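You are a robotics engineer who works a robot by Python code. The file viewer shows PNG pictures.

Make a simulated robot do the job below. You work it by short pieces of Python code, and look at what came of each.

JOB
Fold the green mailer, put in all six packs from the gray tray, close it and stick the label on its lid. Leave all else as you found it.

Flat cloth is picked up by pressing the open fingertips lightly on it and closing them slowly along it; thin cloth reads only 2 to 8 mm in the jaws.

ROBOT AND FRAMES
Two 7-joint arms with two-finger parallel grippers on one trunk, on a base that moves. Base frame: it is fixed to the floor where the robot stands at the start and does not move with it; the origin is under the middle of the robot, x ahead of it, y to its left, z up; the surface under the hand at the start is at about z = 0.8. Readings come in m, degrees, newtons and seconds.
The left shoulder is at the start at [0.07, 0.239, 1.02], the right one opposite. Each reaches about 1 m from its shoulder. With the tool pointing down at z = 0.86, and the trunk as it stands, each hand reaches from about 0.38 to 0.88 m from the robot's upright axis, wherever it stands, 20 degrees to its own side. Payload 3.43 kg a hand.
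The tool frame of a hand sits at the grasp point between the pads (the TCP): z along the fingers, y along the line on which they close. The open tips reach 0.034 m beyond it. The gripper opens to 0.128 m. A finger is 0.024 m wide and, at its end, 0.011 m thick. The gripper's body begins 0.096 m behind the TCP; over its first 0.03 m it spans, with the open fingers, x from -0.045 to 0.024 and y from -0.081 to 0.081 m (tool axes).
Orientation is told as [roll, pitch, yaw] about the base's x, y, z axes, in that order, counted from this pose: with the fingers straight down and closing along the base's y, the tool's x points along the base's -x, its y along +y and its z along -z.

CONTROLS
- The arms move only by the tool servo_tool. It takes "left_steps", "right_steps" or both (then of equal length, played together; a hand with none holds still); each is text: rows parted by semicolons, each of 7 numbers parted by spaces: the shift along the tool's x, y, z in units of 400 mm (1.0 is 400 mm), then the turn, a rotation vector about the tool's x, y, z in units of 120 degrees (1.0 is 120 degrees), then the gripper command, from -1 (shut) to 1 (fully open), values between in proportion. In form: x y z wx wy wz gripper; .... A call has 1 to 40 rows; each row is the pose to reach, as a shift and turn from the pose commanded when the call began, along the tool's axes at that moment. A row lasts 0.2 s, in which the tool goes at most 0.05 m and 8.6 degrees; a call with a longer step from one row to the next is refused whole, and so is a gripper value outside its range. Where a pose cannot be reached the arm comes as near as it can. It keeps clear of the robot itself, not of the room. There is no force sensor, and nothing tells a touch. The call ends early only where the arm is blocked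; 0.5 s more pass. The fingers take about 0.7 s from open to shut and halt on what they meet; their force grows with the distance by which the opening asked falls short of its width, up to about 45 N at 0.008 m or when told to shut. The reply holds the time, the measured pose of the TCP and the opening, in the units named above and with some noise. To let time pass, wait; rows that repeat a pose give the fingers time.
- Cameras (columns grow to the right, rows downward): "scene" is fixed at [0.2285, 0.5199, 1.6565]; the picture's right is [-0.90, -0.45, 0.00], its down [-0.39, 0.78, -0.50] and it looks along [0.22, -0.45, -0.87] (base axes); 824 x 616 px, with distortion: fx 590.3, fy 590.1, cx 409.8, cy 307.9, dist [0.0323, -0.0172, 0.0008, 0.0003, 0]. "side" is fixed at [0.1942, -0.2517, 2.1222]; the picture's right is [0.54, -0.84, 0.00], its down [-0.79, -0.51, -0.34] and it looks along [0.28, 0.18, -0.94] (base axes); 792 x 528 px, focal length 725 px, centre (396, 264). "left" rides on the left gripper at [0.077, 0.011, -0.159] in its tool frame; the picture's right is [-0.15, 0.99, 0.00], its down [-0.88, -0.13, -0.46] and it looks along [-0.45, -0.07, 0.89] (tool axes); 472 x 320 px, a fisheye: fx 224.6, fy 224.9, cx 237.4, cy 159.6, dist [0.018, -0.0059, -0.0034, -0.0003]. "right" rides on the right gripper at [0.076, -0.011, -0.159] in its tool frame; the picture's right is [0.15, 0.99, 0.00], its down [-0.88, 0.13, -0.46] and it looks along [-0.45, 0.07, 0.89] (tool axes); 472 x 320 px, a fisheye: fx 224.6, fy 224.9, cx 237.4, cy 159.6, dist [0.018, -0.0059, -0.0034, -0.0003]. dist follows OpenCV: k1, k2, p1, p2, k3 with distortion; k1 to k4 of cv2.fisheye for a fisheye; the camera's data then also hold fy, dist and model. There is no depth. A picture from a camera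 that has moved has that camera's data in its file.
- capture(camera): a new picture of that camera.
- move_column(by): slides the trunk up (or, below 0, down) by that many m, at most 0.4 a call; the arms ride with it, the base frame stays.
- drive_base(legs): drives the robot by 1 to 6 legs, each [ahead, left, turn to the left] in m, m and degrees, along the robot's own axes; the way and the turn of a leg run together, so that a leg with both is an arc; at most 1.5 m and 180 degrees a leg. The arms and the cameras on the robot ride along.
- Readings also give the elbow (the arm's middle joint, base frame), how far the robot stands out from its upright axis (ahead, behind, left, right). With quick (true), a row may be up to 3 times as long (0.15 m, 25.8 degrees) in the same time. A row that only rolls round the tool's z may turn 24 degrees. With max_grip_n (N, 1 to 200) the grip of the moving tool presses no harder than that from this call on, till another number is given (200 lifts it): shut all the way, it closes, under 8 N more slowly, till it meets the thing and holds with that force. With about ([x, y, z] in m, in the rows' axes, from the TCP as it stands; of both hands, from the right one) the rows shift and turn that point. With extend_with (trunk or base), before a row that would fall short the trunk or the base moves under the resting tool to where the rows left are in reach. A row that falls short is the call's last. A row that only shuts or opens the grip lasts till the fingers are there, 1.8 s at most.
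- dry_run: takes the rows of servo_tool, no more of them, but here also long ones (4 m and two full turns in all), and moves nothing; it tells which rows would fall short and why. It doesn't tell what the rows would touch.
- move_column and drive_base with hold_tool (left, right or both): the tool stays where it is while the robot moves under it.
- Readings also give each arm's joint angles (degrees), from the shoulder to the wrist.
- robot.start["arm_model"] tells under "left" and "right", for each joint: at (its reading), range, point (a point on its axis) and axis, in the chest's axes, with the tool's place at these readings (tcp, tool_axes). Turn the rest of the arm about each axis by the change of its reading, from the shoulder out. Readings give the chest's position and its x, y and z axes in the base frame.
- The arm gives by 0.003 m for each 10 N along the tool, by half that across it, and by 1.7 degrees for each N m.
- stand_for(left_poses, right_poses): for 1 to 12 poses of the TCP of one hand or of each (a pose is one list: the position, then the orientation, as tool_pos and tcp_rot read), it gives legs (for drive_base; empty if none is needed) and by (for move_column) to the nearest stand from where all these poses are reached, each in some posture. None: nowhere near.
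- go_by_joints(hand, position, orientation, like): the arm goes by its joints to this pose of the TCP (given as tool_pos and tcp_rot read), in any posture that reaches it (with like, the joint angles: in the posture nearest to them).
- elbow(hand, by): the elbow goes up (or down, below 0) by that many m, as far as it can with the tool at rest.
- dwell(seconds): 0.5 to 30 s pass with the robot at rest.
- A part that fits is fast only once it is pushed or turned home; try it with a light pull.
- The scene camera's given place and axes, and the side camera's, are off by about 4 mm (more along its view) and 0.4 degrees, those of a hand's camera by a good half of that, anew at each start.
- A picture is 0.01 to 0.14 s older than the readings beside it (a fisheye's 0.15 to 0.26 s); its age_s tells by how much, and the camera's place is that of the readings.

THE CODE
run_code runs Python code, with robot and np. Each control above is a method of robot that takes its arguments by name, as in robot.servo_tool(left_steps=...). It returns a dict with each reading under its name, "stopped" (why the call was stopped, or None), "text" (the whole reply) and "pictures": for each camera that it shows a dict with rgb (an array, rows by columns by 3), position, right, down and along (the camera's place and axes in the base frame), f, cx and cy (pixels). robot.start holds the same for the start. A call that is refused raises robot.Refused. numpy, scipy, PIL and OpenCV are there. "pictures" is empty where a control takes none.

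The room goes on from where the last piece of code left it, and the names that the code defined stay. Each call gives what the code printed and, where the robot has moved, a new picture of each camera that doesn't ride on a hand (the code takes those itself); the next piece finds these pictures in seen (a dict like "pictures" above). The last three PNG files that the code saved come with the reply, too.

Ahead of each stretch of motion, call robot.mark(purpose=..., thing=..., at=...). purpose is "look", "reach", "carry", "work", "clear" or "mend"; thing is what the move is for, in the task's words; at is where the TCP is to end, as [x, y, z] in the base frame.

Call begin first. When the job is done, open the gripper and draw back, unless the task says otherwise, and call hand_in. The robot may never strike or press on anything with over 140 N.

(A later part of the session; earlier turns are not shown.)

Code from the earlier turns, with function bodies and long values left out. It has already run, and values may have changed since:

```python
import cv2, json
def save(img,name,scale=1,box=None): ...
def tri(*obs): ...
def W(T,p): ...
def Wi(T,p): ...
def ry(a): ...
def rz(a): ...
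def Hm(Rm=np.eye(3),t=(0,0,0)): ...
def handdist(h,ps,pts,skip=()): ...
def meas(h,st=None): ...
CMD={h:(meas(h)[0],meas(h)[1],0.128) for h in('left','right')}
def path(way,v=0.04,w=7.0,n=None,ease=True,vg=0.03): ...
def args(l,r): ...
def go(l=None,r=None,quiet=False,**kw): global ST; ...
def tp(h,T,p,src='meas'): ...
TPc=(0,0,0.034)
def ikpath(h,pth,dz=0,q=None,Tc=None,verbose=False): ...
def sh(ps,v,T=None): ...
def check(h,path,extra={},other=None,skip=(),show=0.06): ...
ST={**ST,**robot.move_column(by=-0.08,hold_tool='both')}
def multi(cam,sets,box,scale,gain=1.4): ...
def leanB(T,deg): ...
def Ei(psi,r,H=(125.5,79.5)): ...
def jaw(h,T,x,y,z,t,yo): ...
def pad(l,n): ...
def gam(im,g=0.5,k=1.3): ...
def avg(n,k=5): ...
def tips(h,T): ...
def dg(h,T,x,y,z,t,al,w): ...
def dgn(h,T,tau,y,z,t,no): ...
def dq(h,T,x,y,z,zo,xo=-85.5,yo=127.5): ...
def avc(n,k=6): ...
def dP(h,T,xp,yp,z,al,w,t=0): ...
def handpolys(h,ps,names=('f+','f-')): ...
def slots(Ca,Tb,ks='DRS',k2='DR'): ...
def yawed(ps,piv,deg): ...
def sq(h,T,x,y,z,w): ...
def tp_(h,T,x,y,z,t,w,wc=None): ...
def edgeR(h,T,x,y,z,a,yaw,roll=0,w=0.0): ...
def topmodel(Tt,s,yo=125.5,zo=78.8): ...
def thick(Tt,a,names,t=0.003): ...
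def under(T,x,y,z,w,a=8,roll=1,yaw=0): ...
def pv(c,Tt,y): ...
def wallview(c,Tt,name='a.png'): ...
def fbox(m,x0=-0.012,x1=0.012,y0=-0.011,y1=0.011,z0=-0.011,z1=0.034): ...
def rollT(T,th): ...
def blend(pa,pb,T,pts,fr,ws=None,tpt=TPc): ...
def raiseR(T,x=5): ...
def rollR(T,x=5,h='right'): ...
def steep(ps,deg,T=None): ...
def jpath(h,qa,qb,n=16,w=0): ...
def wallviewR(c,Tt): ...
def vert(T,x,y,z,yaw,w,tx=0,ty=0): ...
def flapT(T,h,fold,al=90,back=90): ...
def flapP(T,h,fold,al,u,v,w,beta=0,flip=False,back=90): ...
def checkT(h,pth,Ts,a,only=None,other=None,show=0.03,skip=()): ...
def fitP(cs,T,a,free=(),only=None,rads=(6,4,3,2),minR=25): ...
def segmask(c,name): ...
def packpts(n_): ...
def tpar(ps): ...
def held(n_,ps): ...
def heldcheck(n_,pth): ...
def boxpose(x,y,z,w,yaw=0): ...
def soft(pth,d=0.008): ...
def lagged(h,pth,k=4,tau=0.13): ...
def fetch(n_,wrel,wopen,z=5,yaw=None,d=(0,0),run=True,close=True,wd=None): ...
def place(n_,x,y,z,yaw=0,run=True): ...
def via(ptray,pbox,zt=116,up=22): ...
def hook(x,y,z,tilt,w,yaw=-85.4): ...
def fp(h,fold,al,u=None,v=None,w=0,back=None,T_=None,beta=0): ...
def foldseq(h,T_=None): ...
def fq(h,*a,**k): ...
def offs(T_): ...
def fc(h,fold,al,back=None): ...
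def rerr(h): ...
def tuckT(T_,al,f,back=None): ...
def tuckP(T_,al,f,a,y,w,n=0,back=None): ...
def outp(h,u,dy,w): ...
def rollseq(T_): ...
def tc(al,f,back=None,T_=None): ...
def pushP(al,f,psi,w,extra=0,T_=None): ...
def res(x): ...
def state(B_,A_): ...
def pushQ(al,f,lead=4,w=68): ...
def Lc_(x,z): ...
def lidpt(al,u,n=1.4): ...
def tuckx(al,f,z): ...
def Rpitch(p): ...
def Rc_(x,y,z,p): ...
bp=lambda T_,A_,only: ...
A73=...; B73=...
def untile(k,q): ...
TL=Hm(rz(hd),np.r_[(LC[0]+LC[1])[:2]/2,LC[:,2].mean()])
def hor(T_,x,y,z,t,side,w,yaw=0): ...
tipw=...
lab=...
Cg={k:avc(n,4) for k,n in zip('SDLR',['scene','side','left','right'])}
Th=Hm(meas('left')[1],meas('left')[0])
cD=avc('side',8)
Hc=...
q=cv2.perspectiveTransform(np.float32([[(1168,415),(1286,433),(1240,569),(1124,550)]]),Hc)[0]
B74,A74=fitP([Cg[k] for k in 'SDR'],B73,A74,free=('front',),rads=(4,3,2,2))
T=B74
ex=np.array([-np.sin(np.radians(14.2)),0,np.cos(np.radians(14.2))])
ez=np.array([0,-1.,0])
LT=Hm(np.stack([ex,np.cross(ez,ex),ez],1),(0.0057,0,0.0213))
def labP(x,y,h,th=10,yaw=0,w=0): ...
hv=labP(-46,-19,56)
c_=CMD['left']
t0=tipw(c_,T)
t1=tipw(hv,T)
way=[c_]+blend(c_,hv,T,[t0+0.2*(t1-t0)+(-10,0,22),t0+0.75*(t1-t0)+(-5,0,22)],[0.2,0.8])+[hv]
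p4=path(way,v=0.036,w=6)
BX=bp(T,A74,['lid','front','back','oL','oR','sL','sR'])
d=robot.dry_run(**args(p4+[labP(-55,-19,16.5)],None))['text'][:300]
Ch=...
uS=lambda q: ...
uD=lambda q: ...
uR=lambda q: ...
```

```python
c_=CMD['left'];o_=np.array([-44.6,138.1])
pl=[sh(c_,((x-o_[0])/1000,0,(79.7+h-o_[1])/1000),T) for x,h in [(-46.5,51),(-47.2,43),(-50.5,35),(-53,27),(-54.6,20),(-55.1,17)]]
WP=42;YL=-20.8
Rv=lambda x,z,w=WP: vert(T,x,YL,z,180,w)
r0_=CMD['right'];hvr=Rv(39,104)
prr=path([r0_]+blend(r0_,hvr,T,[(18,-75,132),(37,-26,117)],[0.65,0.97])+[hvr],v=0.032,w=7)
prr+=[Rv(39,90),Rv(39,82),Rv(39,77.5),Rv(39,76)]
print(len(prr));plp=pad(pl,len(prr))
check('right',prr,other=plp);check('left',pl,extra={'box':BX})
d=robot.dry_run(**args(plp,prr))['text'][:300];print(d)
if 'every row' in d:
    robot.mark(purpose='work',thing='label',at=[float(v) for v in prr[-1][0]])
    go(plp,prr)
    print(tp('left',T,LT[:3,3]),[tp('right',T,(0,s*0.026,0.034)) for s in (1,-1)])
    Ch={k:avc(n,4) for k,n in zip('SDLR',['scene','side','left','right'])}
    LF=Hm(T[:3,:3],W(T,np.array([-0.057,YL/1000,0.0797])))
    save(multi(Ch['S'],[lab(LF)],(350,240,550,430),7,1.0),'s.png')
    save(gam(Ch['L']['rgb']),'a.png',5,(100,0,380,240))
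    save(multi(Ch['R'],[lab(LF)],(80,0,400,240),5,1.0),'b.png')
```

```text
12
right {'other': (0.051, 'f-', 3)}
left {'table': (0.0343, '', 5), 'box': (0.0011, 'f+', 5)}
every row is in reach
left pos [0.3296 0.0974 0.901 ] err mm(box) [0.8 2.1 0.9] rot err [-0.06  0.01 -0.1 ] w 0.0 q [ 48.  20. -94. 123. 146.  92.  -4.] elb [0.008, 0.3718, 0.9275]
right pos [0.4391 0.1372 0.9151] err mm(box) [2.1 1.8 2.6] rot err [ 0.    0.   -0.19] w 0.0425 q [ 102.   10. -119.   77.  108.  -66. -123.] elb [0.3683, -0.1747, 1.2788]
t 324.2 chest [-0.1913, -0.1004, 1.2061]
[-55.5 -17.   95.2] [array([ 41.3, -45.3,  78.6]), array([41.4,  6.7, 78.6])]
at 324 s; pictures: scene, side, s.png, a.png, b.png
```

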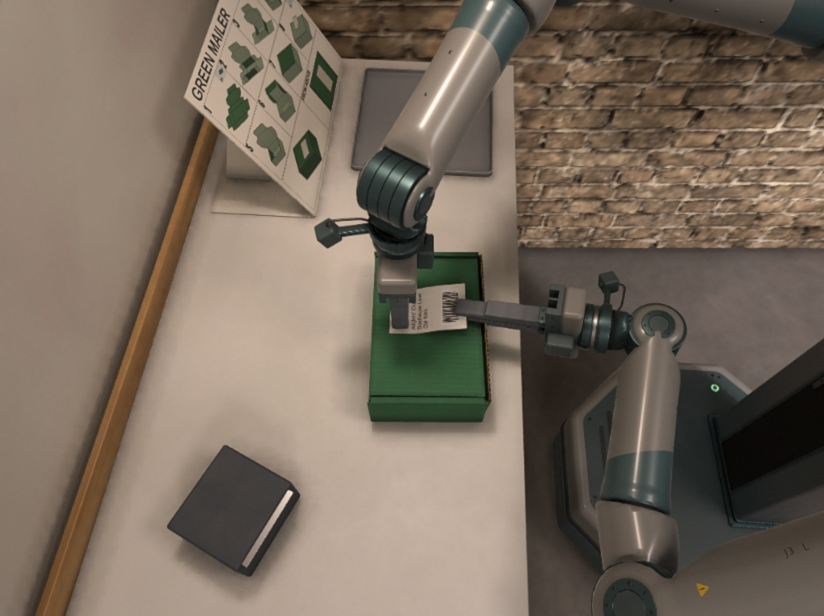

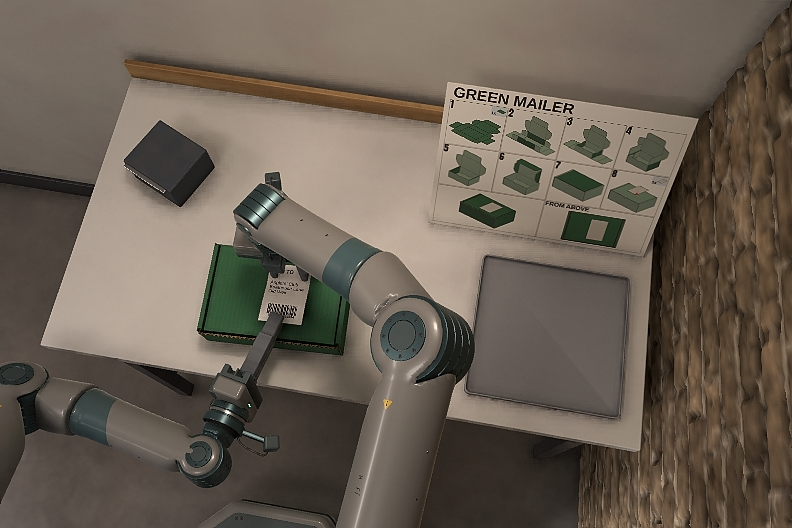

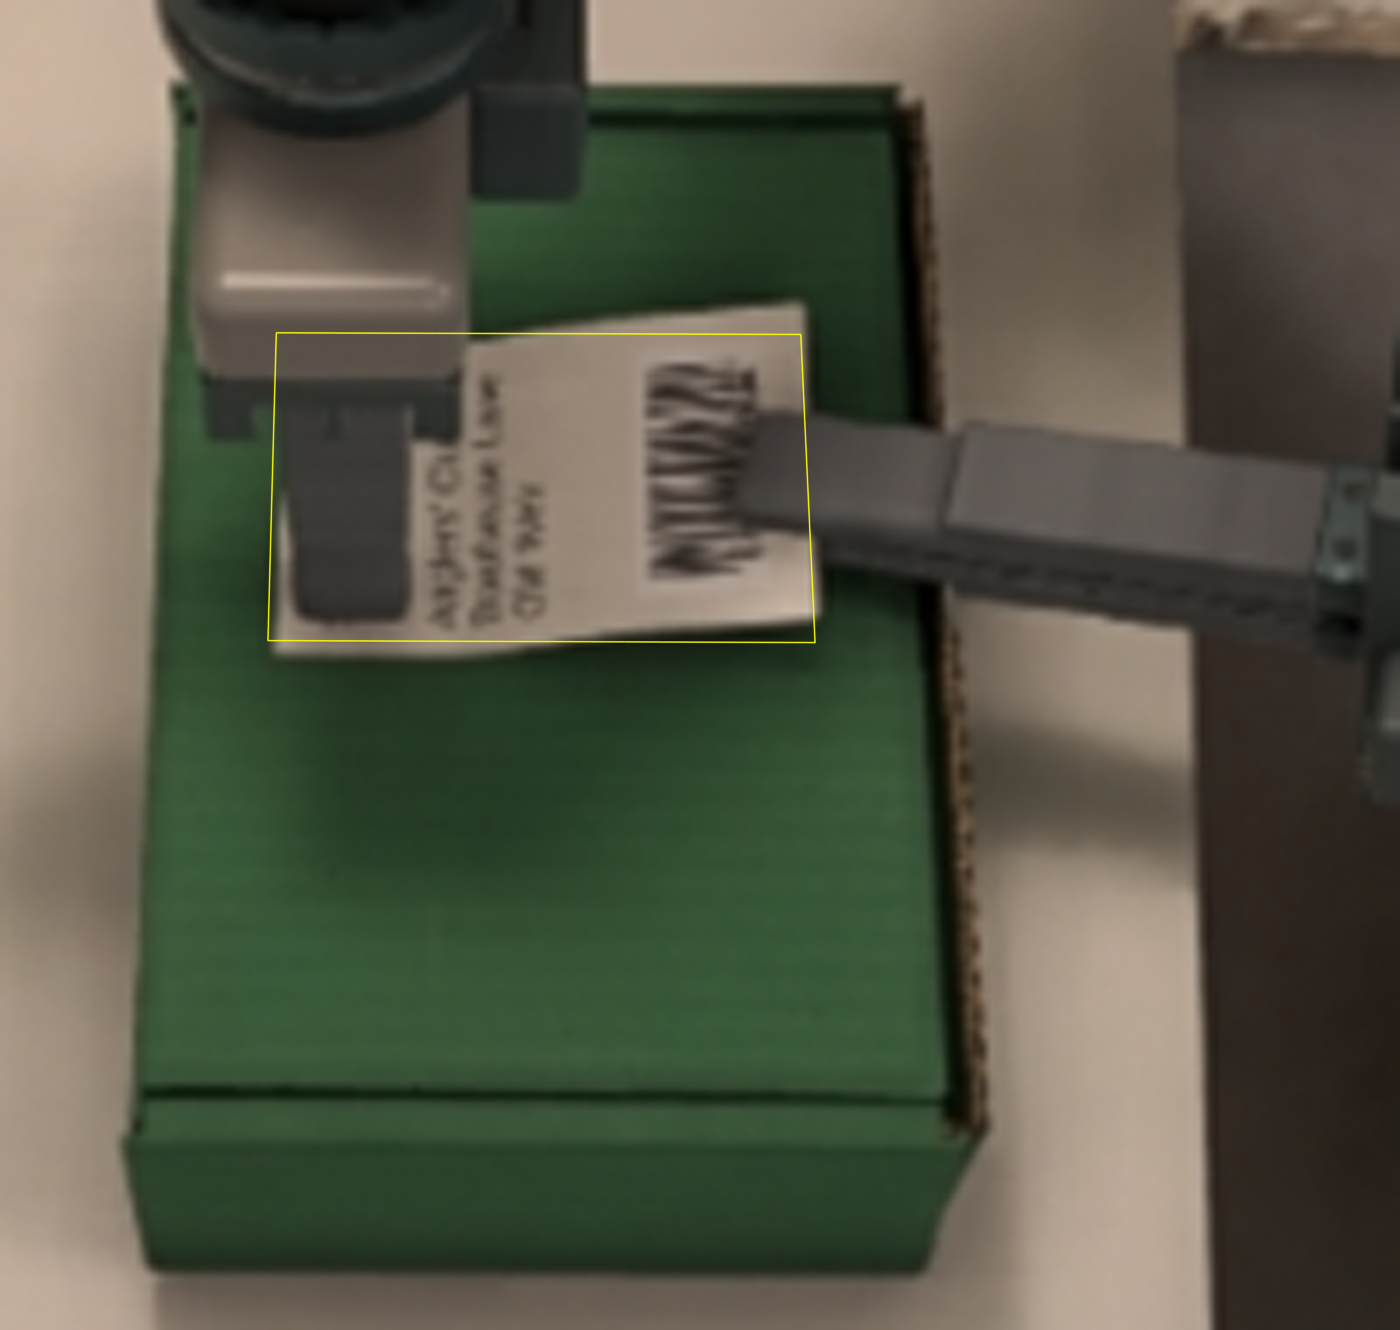

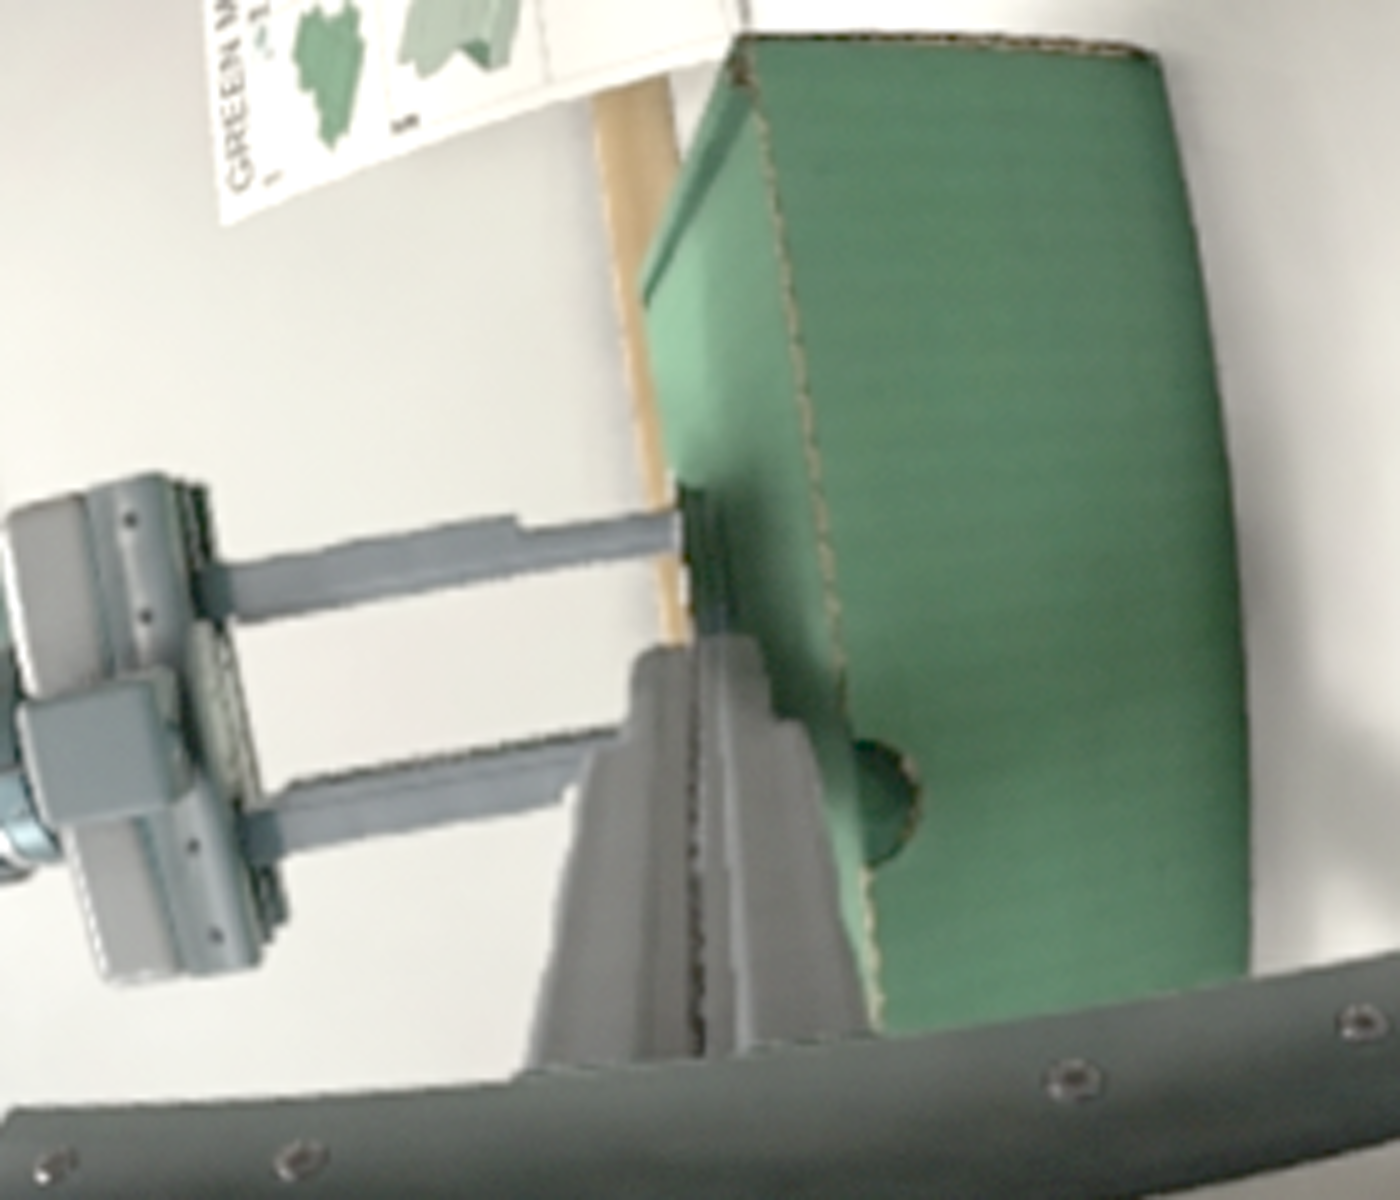

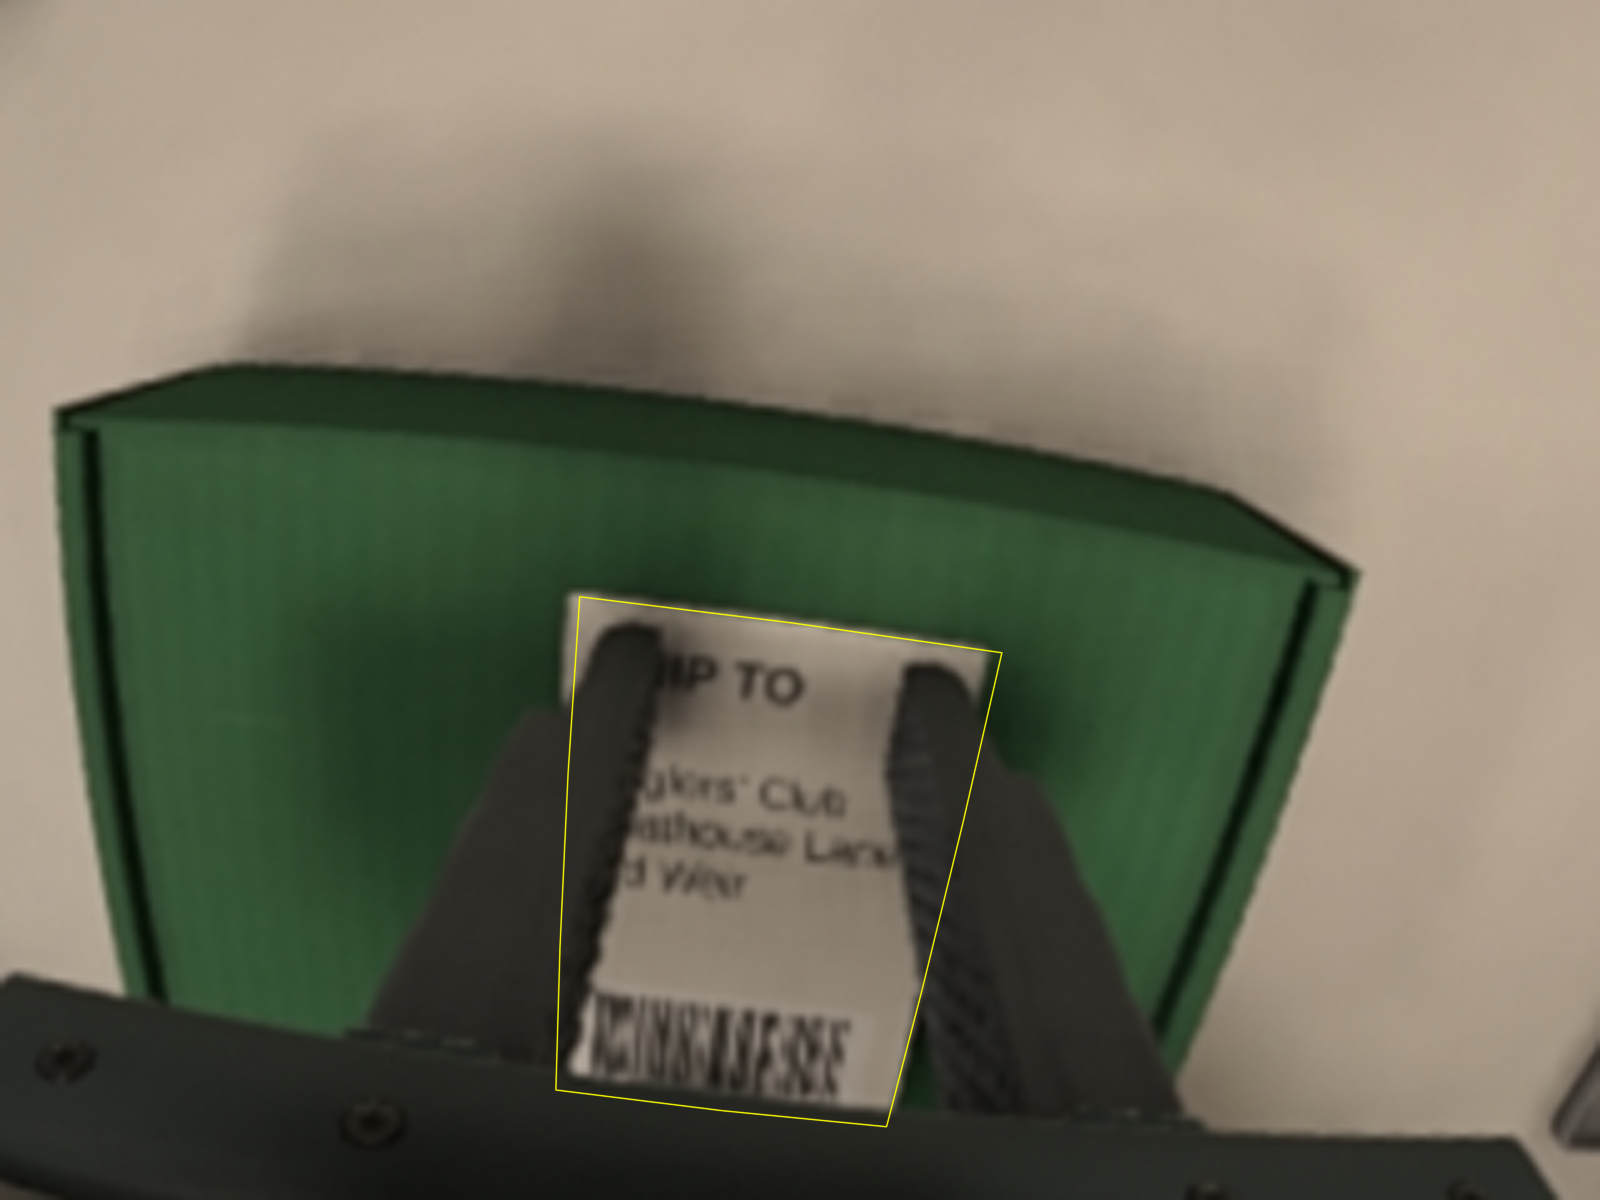

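```python
c_=CMD['left'];zt=c_[1][:,2]
def Lo_(back,up,w,dx=0,dy=0): return (c_[0]-zt*back/1000+T[:3,:3]@np.array([dx,dy,up])/1000,c_[1],w/1000)
pl=[Lo_(0,3,0,0.7),Lo_(0,4,7,0.8),Lo_(4,4,7),Lo_(16,4,7),Lo_(34,6,7),Lo_(55,14,16,0,10),Lo_(72,26,40,0,28),Lo_(80,34,60,0,42),Lo_(82,36,66,0,46)]
prr=[Rv(39,74.5)]*len(pl)
check('left',pl,extra={'box':BX},other=prr);print([round(handdist('left',p,BX)[0]*1000,1) for p in pl])
d=robot.dry_run(**args(pl,prr))['text'][:300];print(d);ikpath('left',pl)
if 'every row' in d:
    robot.mark(purpose='clear',thing='label',at=[float(v) for v in pl[-1][0]])
    go(pl,prr)
    print([tp('right',T,(0,s*0.026,0.034)) for s in (1,-1)])
    Ch={k:avc(n,4) for k,n in zip('SDLR',['scene','side','left','right'])}
    save(multi(Ch['S'],[lab(LF)],(350,240,550,430),7,1.0),'s.png')
    save(Ch['L']['rgb'],'a.png',5,(130,0,410,240))
```

```text
left {'table': (0.0373, '', 0), 'box': (0.0017, 'f+', 1)}
[3.9, 1.7, 2.2, 4.1, 9.1, 21.8, 37.1, 44.9, 46.8]
every row is in reach
left dz 0 err 0.0 margins [112.  43.  51.   2.  17.  12. 161.] elbow zmin 0.919 last q [ 46.  26. -96. 142. 141. 103. -11.]
left pos [0.2301 0.121  0.9527] err mm(box) [0.5 1.3 2.8] rot err [ 0.04 -0.01  0.3 ] w 0.0666 q [ 40.  26. -90. 142. 139.  99. -16.] elb [-0.0538, 0.3941, 0.9059]
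right pos [0.4392 0.1372 0.915 ] err mm(box) [2.2 1.8 4. ] rot err [ 0.01 -0.1  -0.19] w 0.0425 q [ 101.   10. -120.   77.  108.  -66. -123.] elb [0.3695, -0.1706, 1.2764]
t 327.2 chest [-0.1935, -0.0999, 1.2103]
[array([ 41.4, -45.3,  78.5]), array([41.6,  6.7, 78.5])]
at 327 s; pictures: scene, side, s.png, a.png
```

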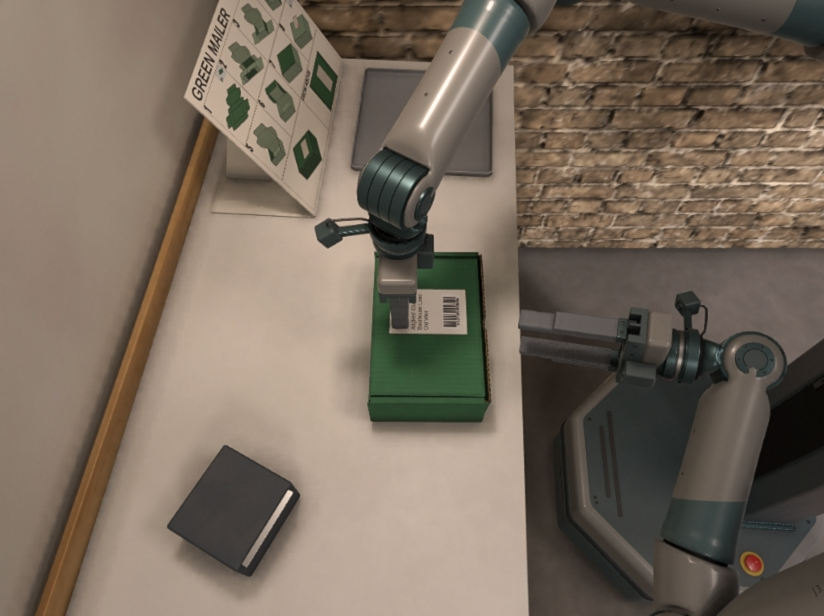

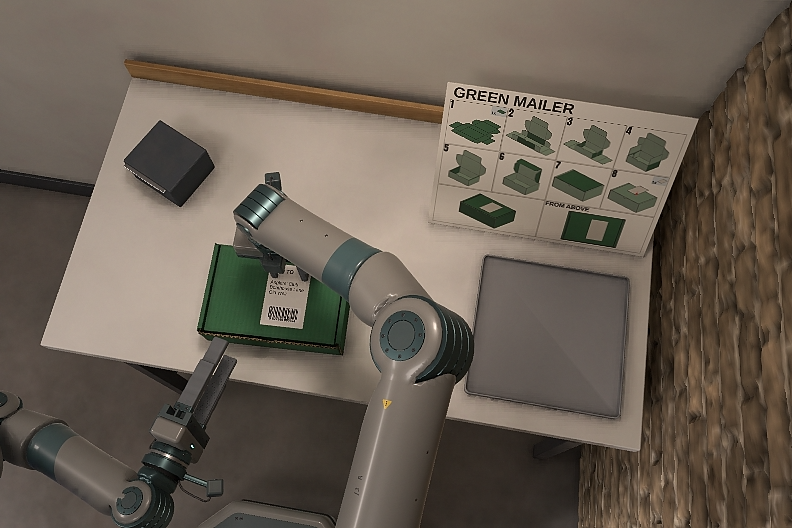

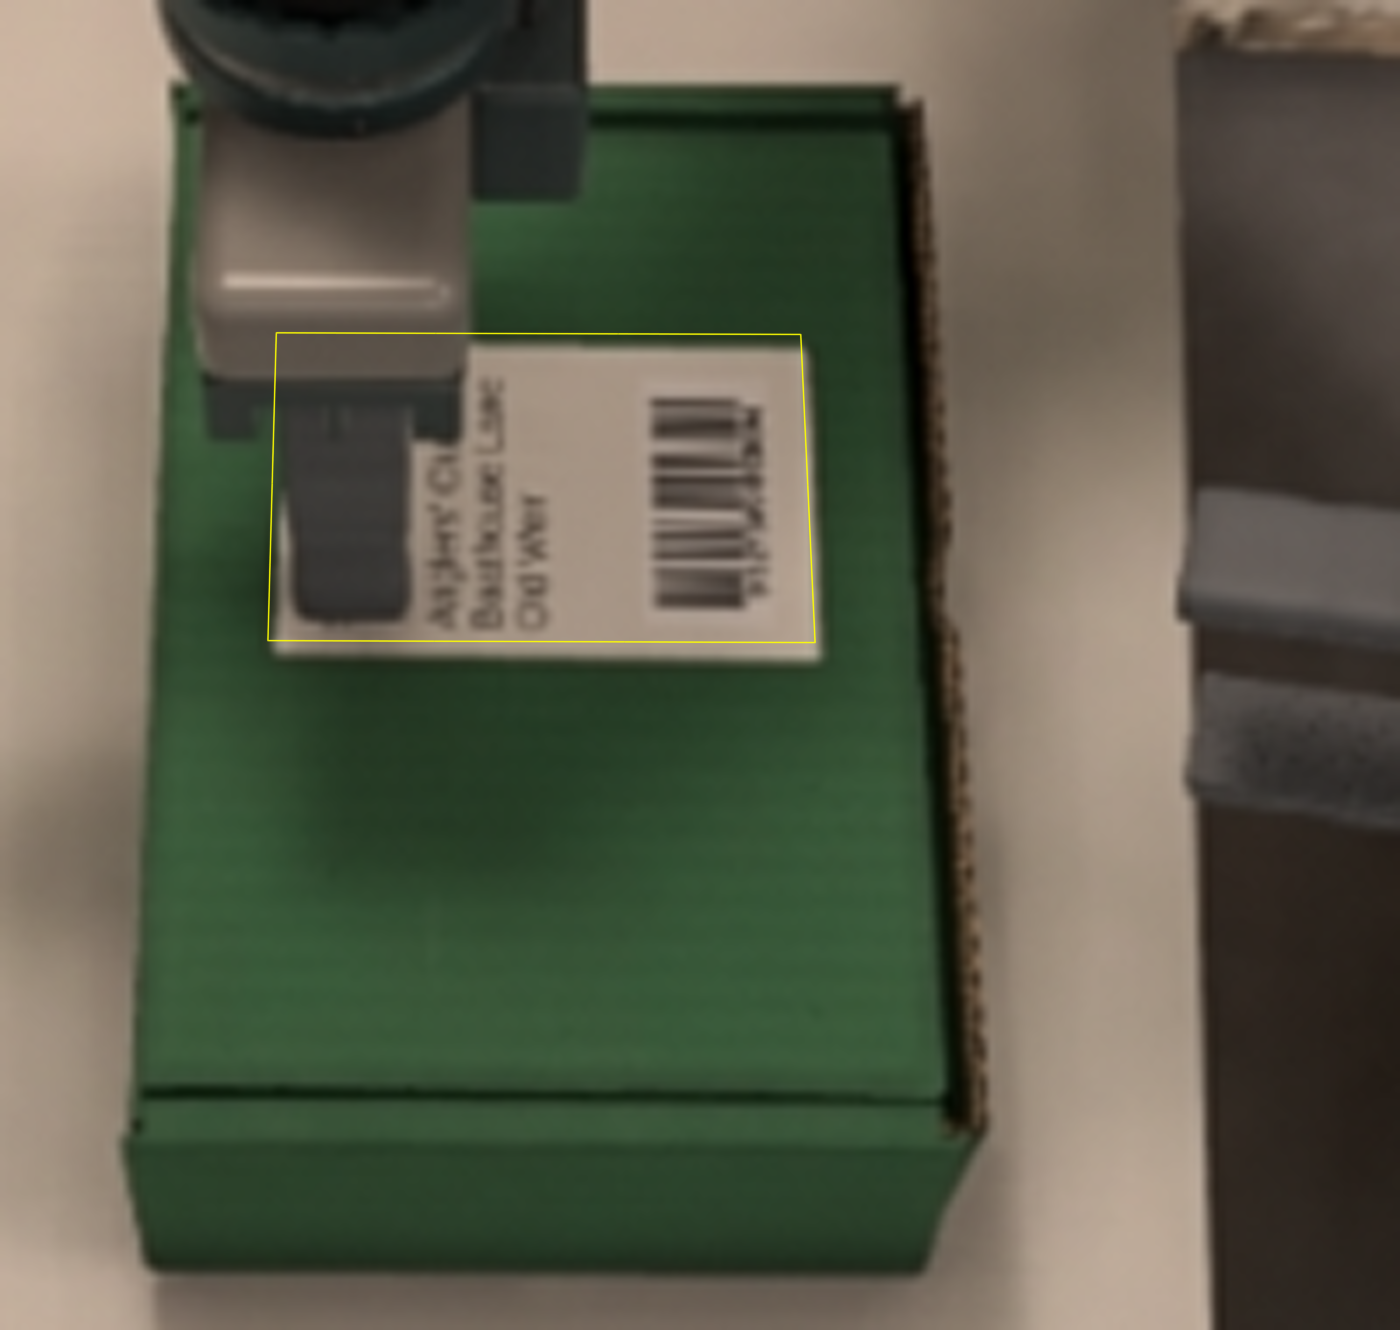

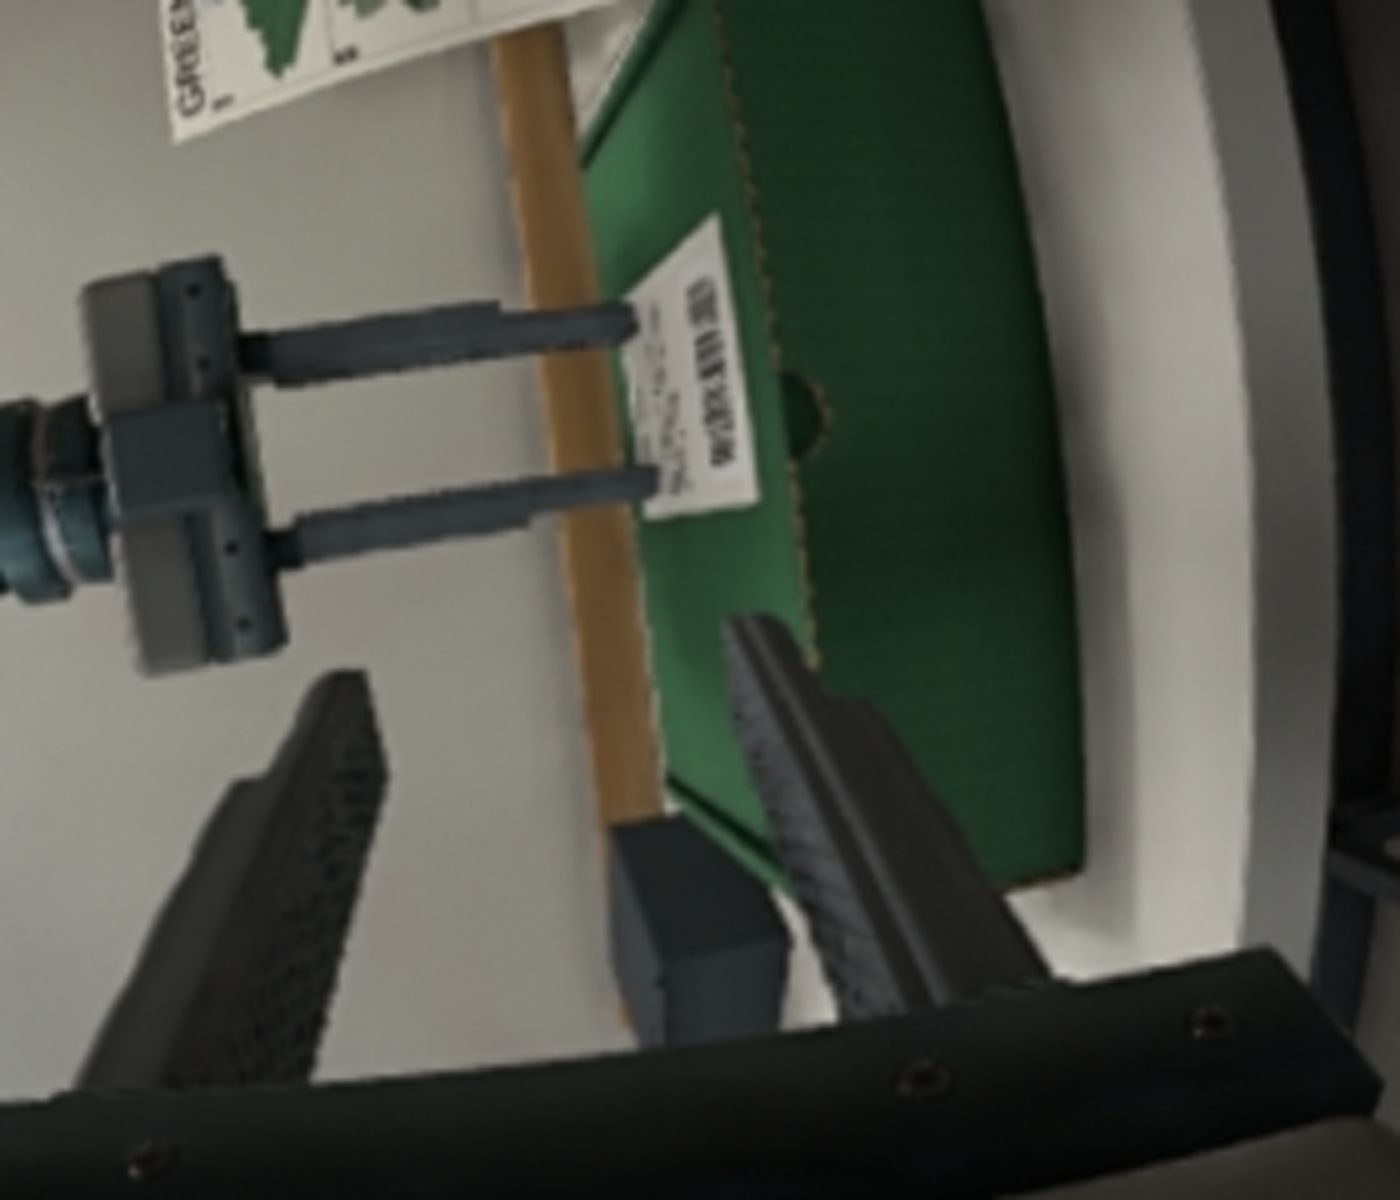

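```python
for x0,x1,z in ((39,-0.5,72.5),(-0.5,-39,70.8)):
    prr=[Rv(x0,83),Rv(x0-8,89),Rv(x1+8,89),Rv(x1,82),Rv(x1,z+2),Rv(x1,z),Rv(x1,z)]
    r=check('right',prr,other=[CMD['left']]);d=robot.dry_run(**args(None,prr))['text'][:100];print(d)
    if 'every row' not in d: break
    robot.mark(purpose='work',thing='label',at=[float(v) for v in prr[-1][0]])
    go(None,prr)
    print([tp('right',T,(0,s*0.026,0.034)) for s in (1,-1)])
Ch={k:avc(n,4) for k,n in zip('SDLR',['scene','side','left','right'])}
save(multi(Ch['S'],[lab(LF)],(350,240,550,430),7,1.0),'s.png')
save(gam(Ch['L']['rgb']),'a.png',5,(130,0,410,240))
```

```text
right {}
every row is in reach
left pos [0.2297 0.1206 0.9526] err mm(box) [0.  1.1 2.7] rot err [ 0.04 -0.01  0.3 ] w 0.0666 q [ 40.  26. -90. 142. 139.  99. -16.] elb [-0.0566, 0.3903, 0.9017]
right pos [0.4045 0.1191 0.9133] err mm(box) [2.7 1.1 4.3] rot err [ 0.04 -0.3  -0.19] w 0.0426 q [ 103.   12. -121.   87.  106.  -64. -115.] elb [0.3719, -0.1915, 1.2966]
t 328.6 chest [-0.1933, -0.1, 1.2106]
[array([  2.4, -46.1,  76.8]), array([ 2.6,  5.9, 76.8])]
right {'other': (0.0313, 'body', 5)}
every row is in reach
left pos [0.2292 0.1202 0.9515] err mm(box) [-0.6  0.9  1.6] rot err [ 0.04 -0.01  0.3 ] w 0.0666 q [ 40.  26. -90. 142. 139.  99. -16.] elb [-0.0559, 0.3905, 0.9061]
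right pos [0.3696 0.101  0.9117] err mm(box) [2.  0.3 4.4] rot err [-0.06 -0.31 -0.29] w 0.0426 q [ 105.   14. -122.   95.  103.  -61. -109.] elb [0.3698, -0.2028, 1.3052]
t 330.1 chest [-0.1921, -0.1004, 1.2115]
[array([-36.9, -46.9,  75.2]), array([-36.7,   5.1,  75.2])]
at 330 s; pictures: scene, side, s.png, a.png
```

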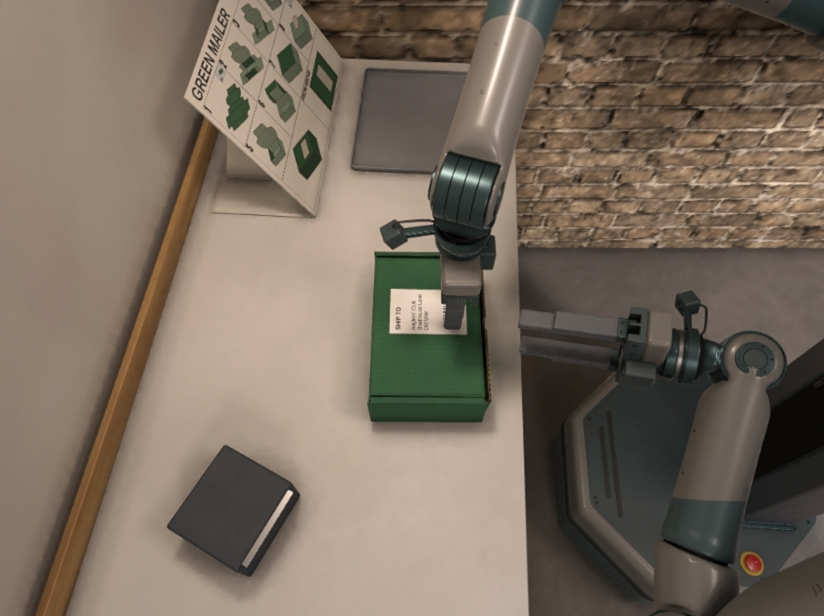

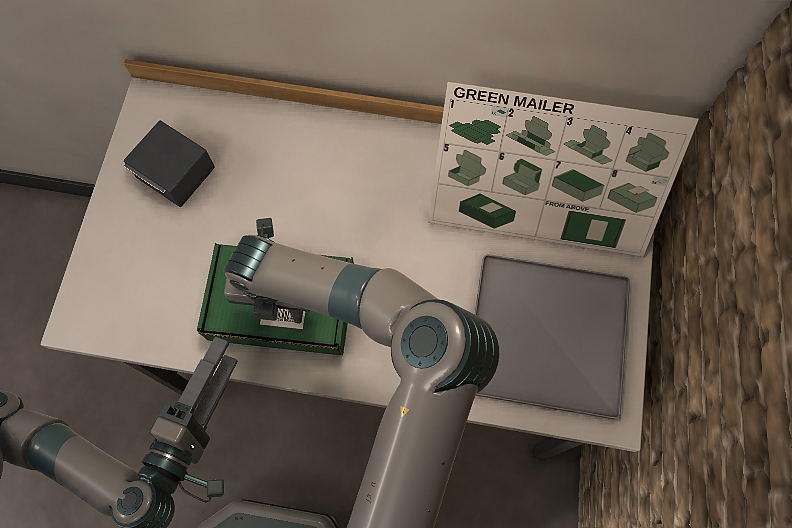

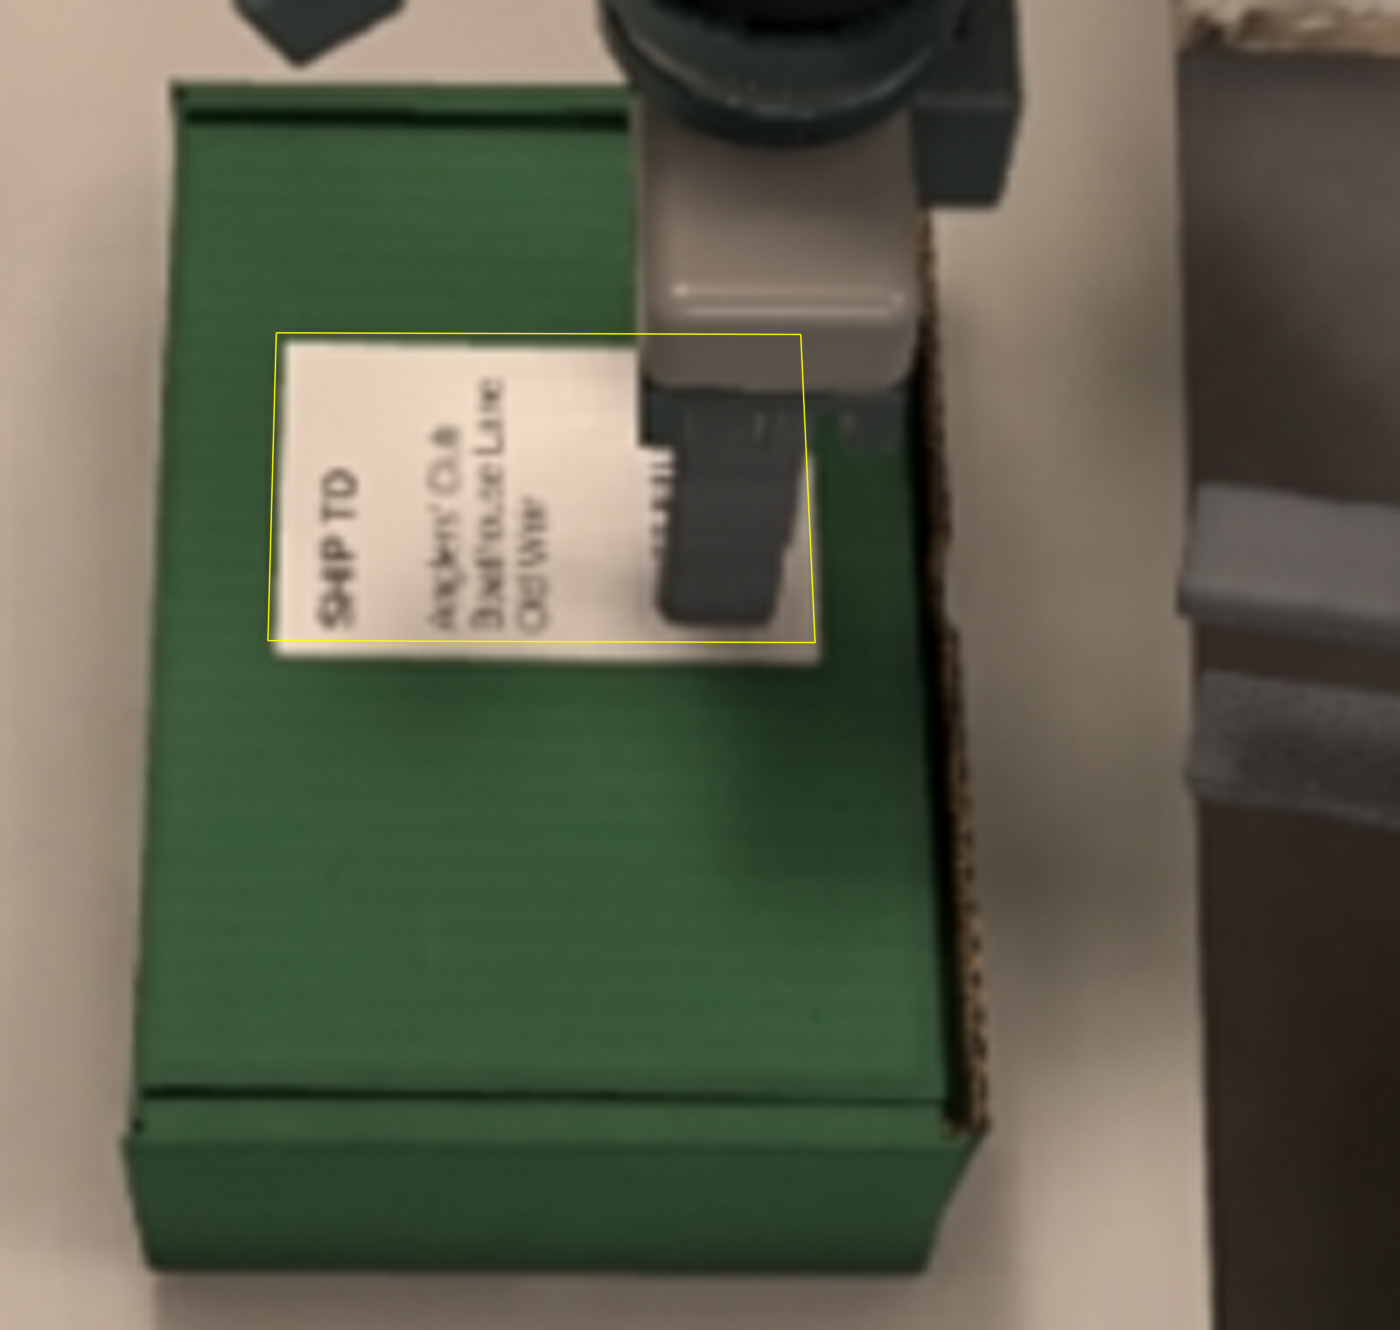

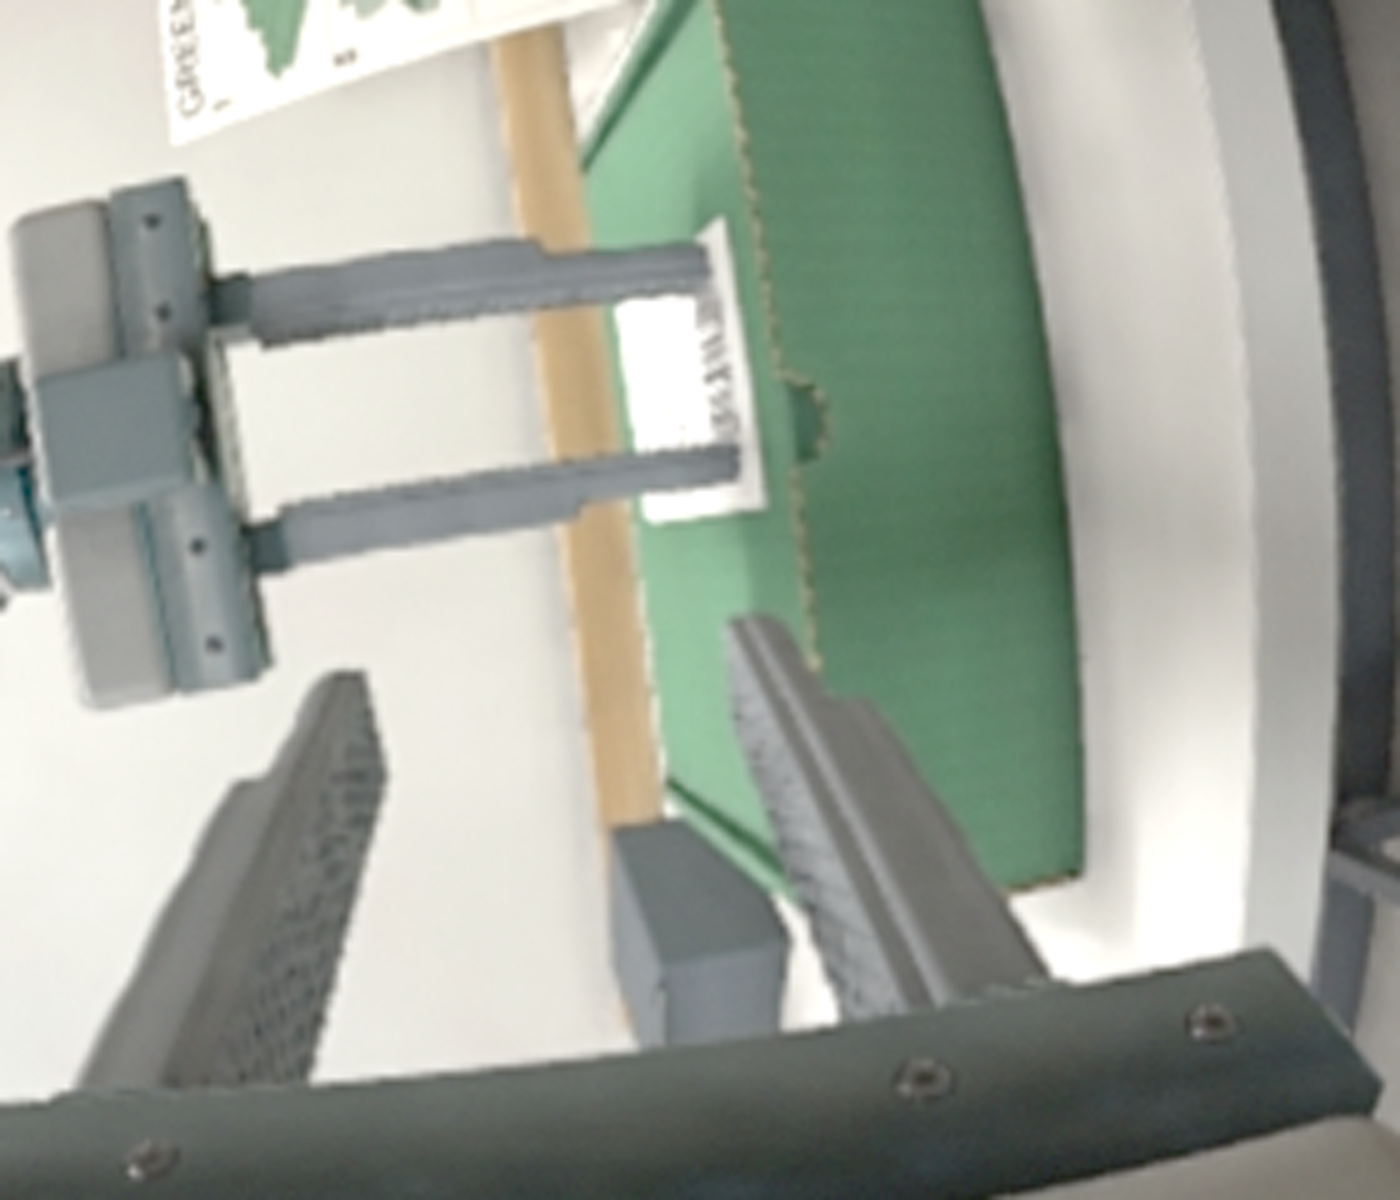

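```python
print(ST['trunk travel left (down, up)'])
r0_=CMD['right'];c_=CMD['left']
wr_=[r0_,Rv(-39,100,48),vert(T,-30,-75,165,180,100),vert(T,-20,-170,200,180,128)]
prr=path(wr_,v=0.04,vg=0.03)
t0=tipw(c_,T);print(t0)
le=(c_[0]+T[:3,:3]@np.array([0.085,0.185,0.075]),c_[1],0.128)
pl=path([c_,(c_[0]+T[:3,:3]@np.array([0.025,0.07,0.035]),c_[1],0.08),le],v=0.04)
n=max(len(pl),len(prr));pl=pad(pl,n);prr=pad(prr,n);print(n)
check('left',pl,extra={'box':BX},other=prr);check('right',prr,other=pl)
print([round(handdist('left',p,BX)[0]*1000) for p in pl],[round(handdist('right',p,BX)[0]*1000) for p in prr])
d=robot.dry_run(**args(pl,prr))['text'][:400];print(d);ikpath('left',pl);ikpath('right',prr)
```

```text
[-0.689, 0.251]
[-121.2849   49.5256  141.7233]
7
left {'box': (0.0468, 'f+', 0), 'other': (0.0358, 'f-', 0)}
right {'other': (0.0358, 'body', 0)}
[47, 49, 53, 62, 82, 106, 116] [11, 46, 72, 92, 108, 118, 120]
left hand would fall short: row 2, 3, 4, 5, 6, 7 (row 2: joint 4 at its end (1 is at the shoulder); short by 0.038 m and 0.0 degrees; the last pose is in reach with the trunk moved by 0.05 m; with extend_with the robot looks for a place from which the rows are in reach)
left dz 0 err 3.26 margins [ 67.  52.   1.   1.  12.  16. 134.] elbow zmin 0.917 last q [ 103.   49. -146.  143.  151.   84.   35.]
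right dz 0 err 0.0 margins [55. 37. 26. 47. 53. 42. 45.] elbow zmin 1.311 last q [ 115.   31. -120.   97.  111.  -73. -127.]
at 330 s; pictures: scene, side
```

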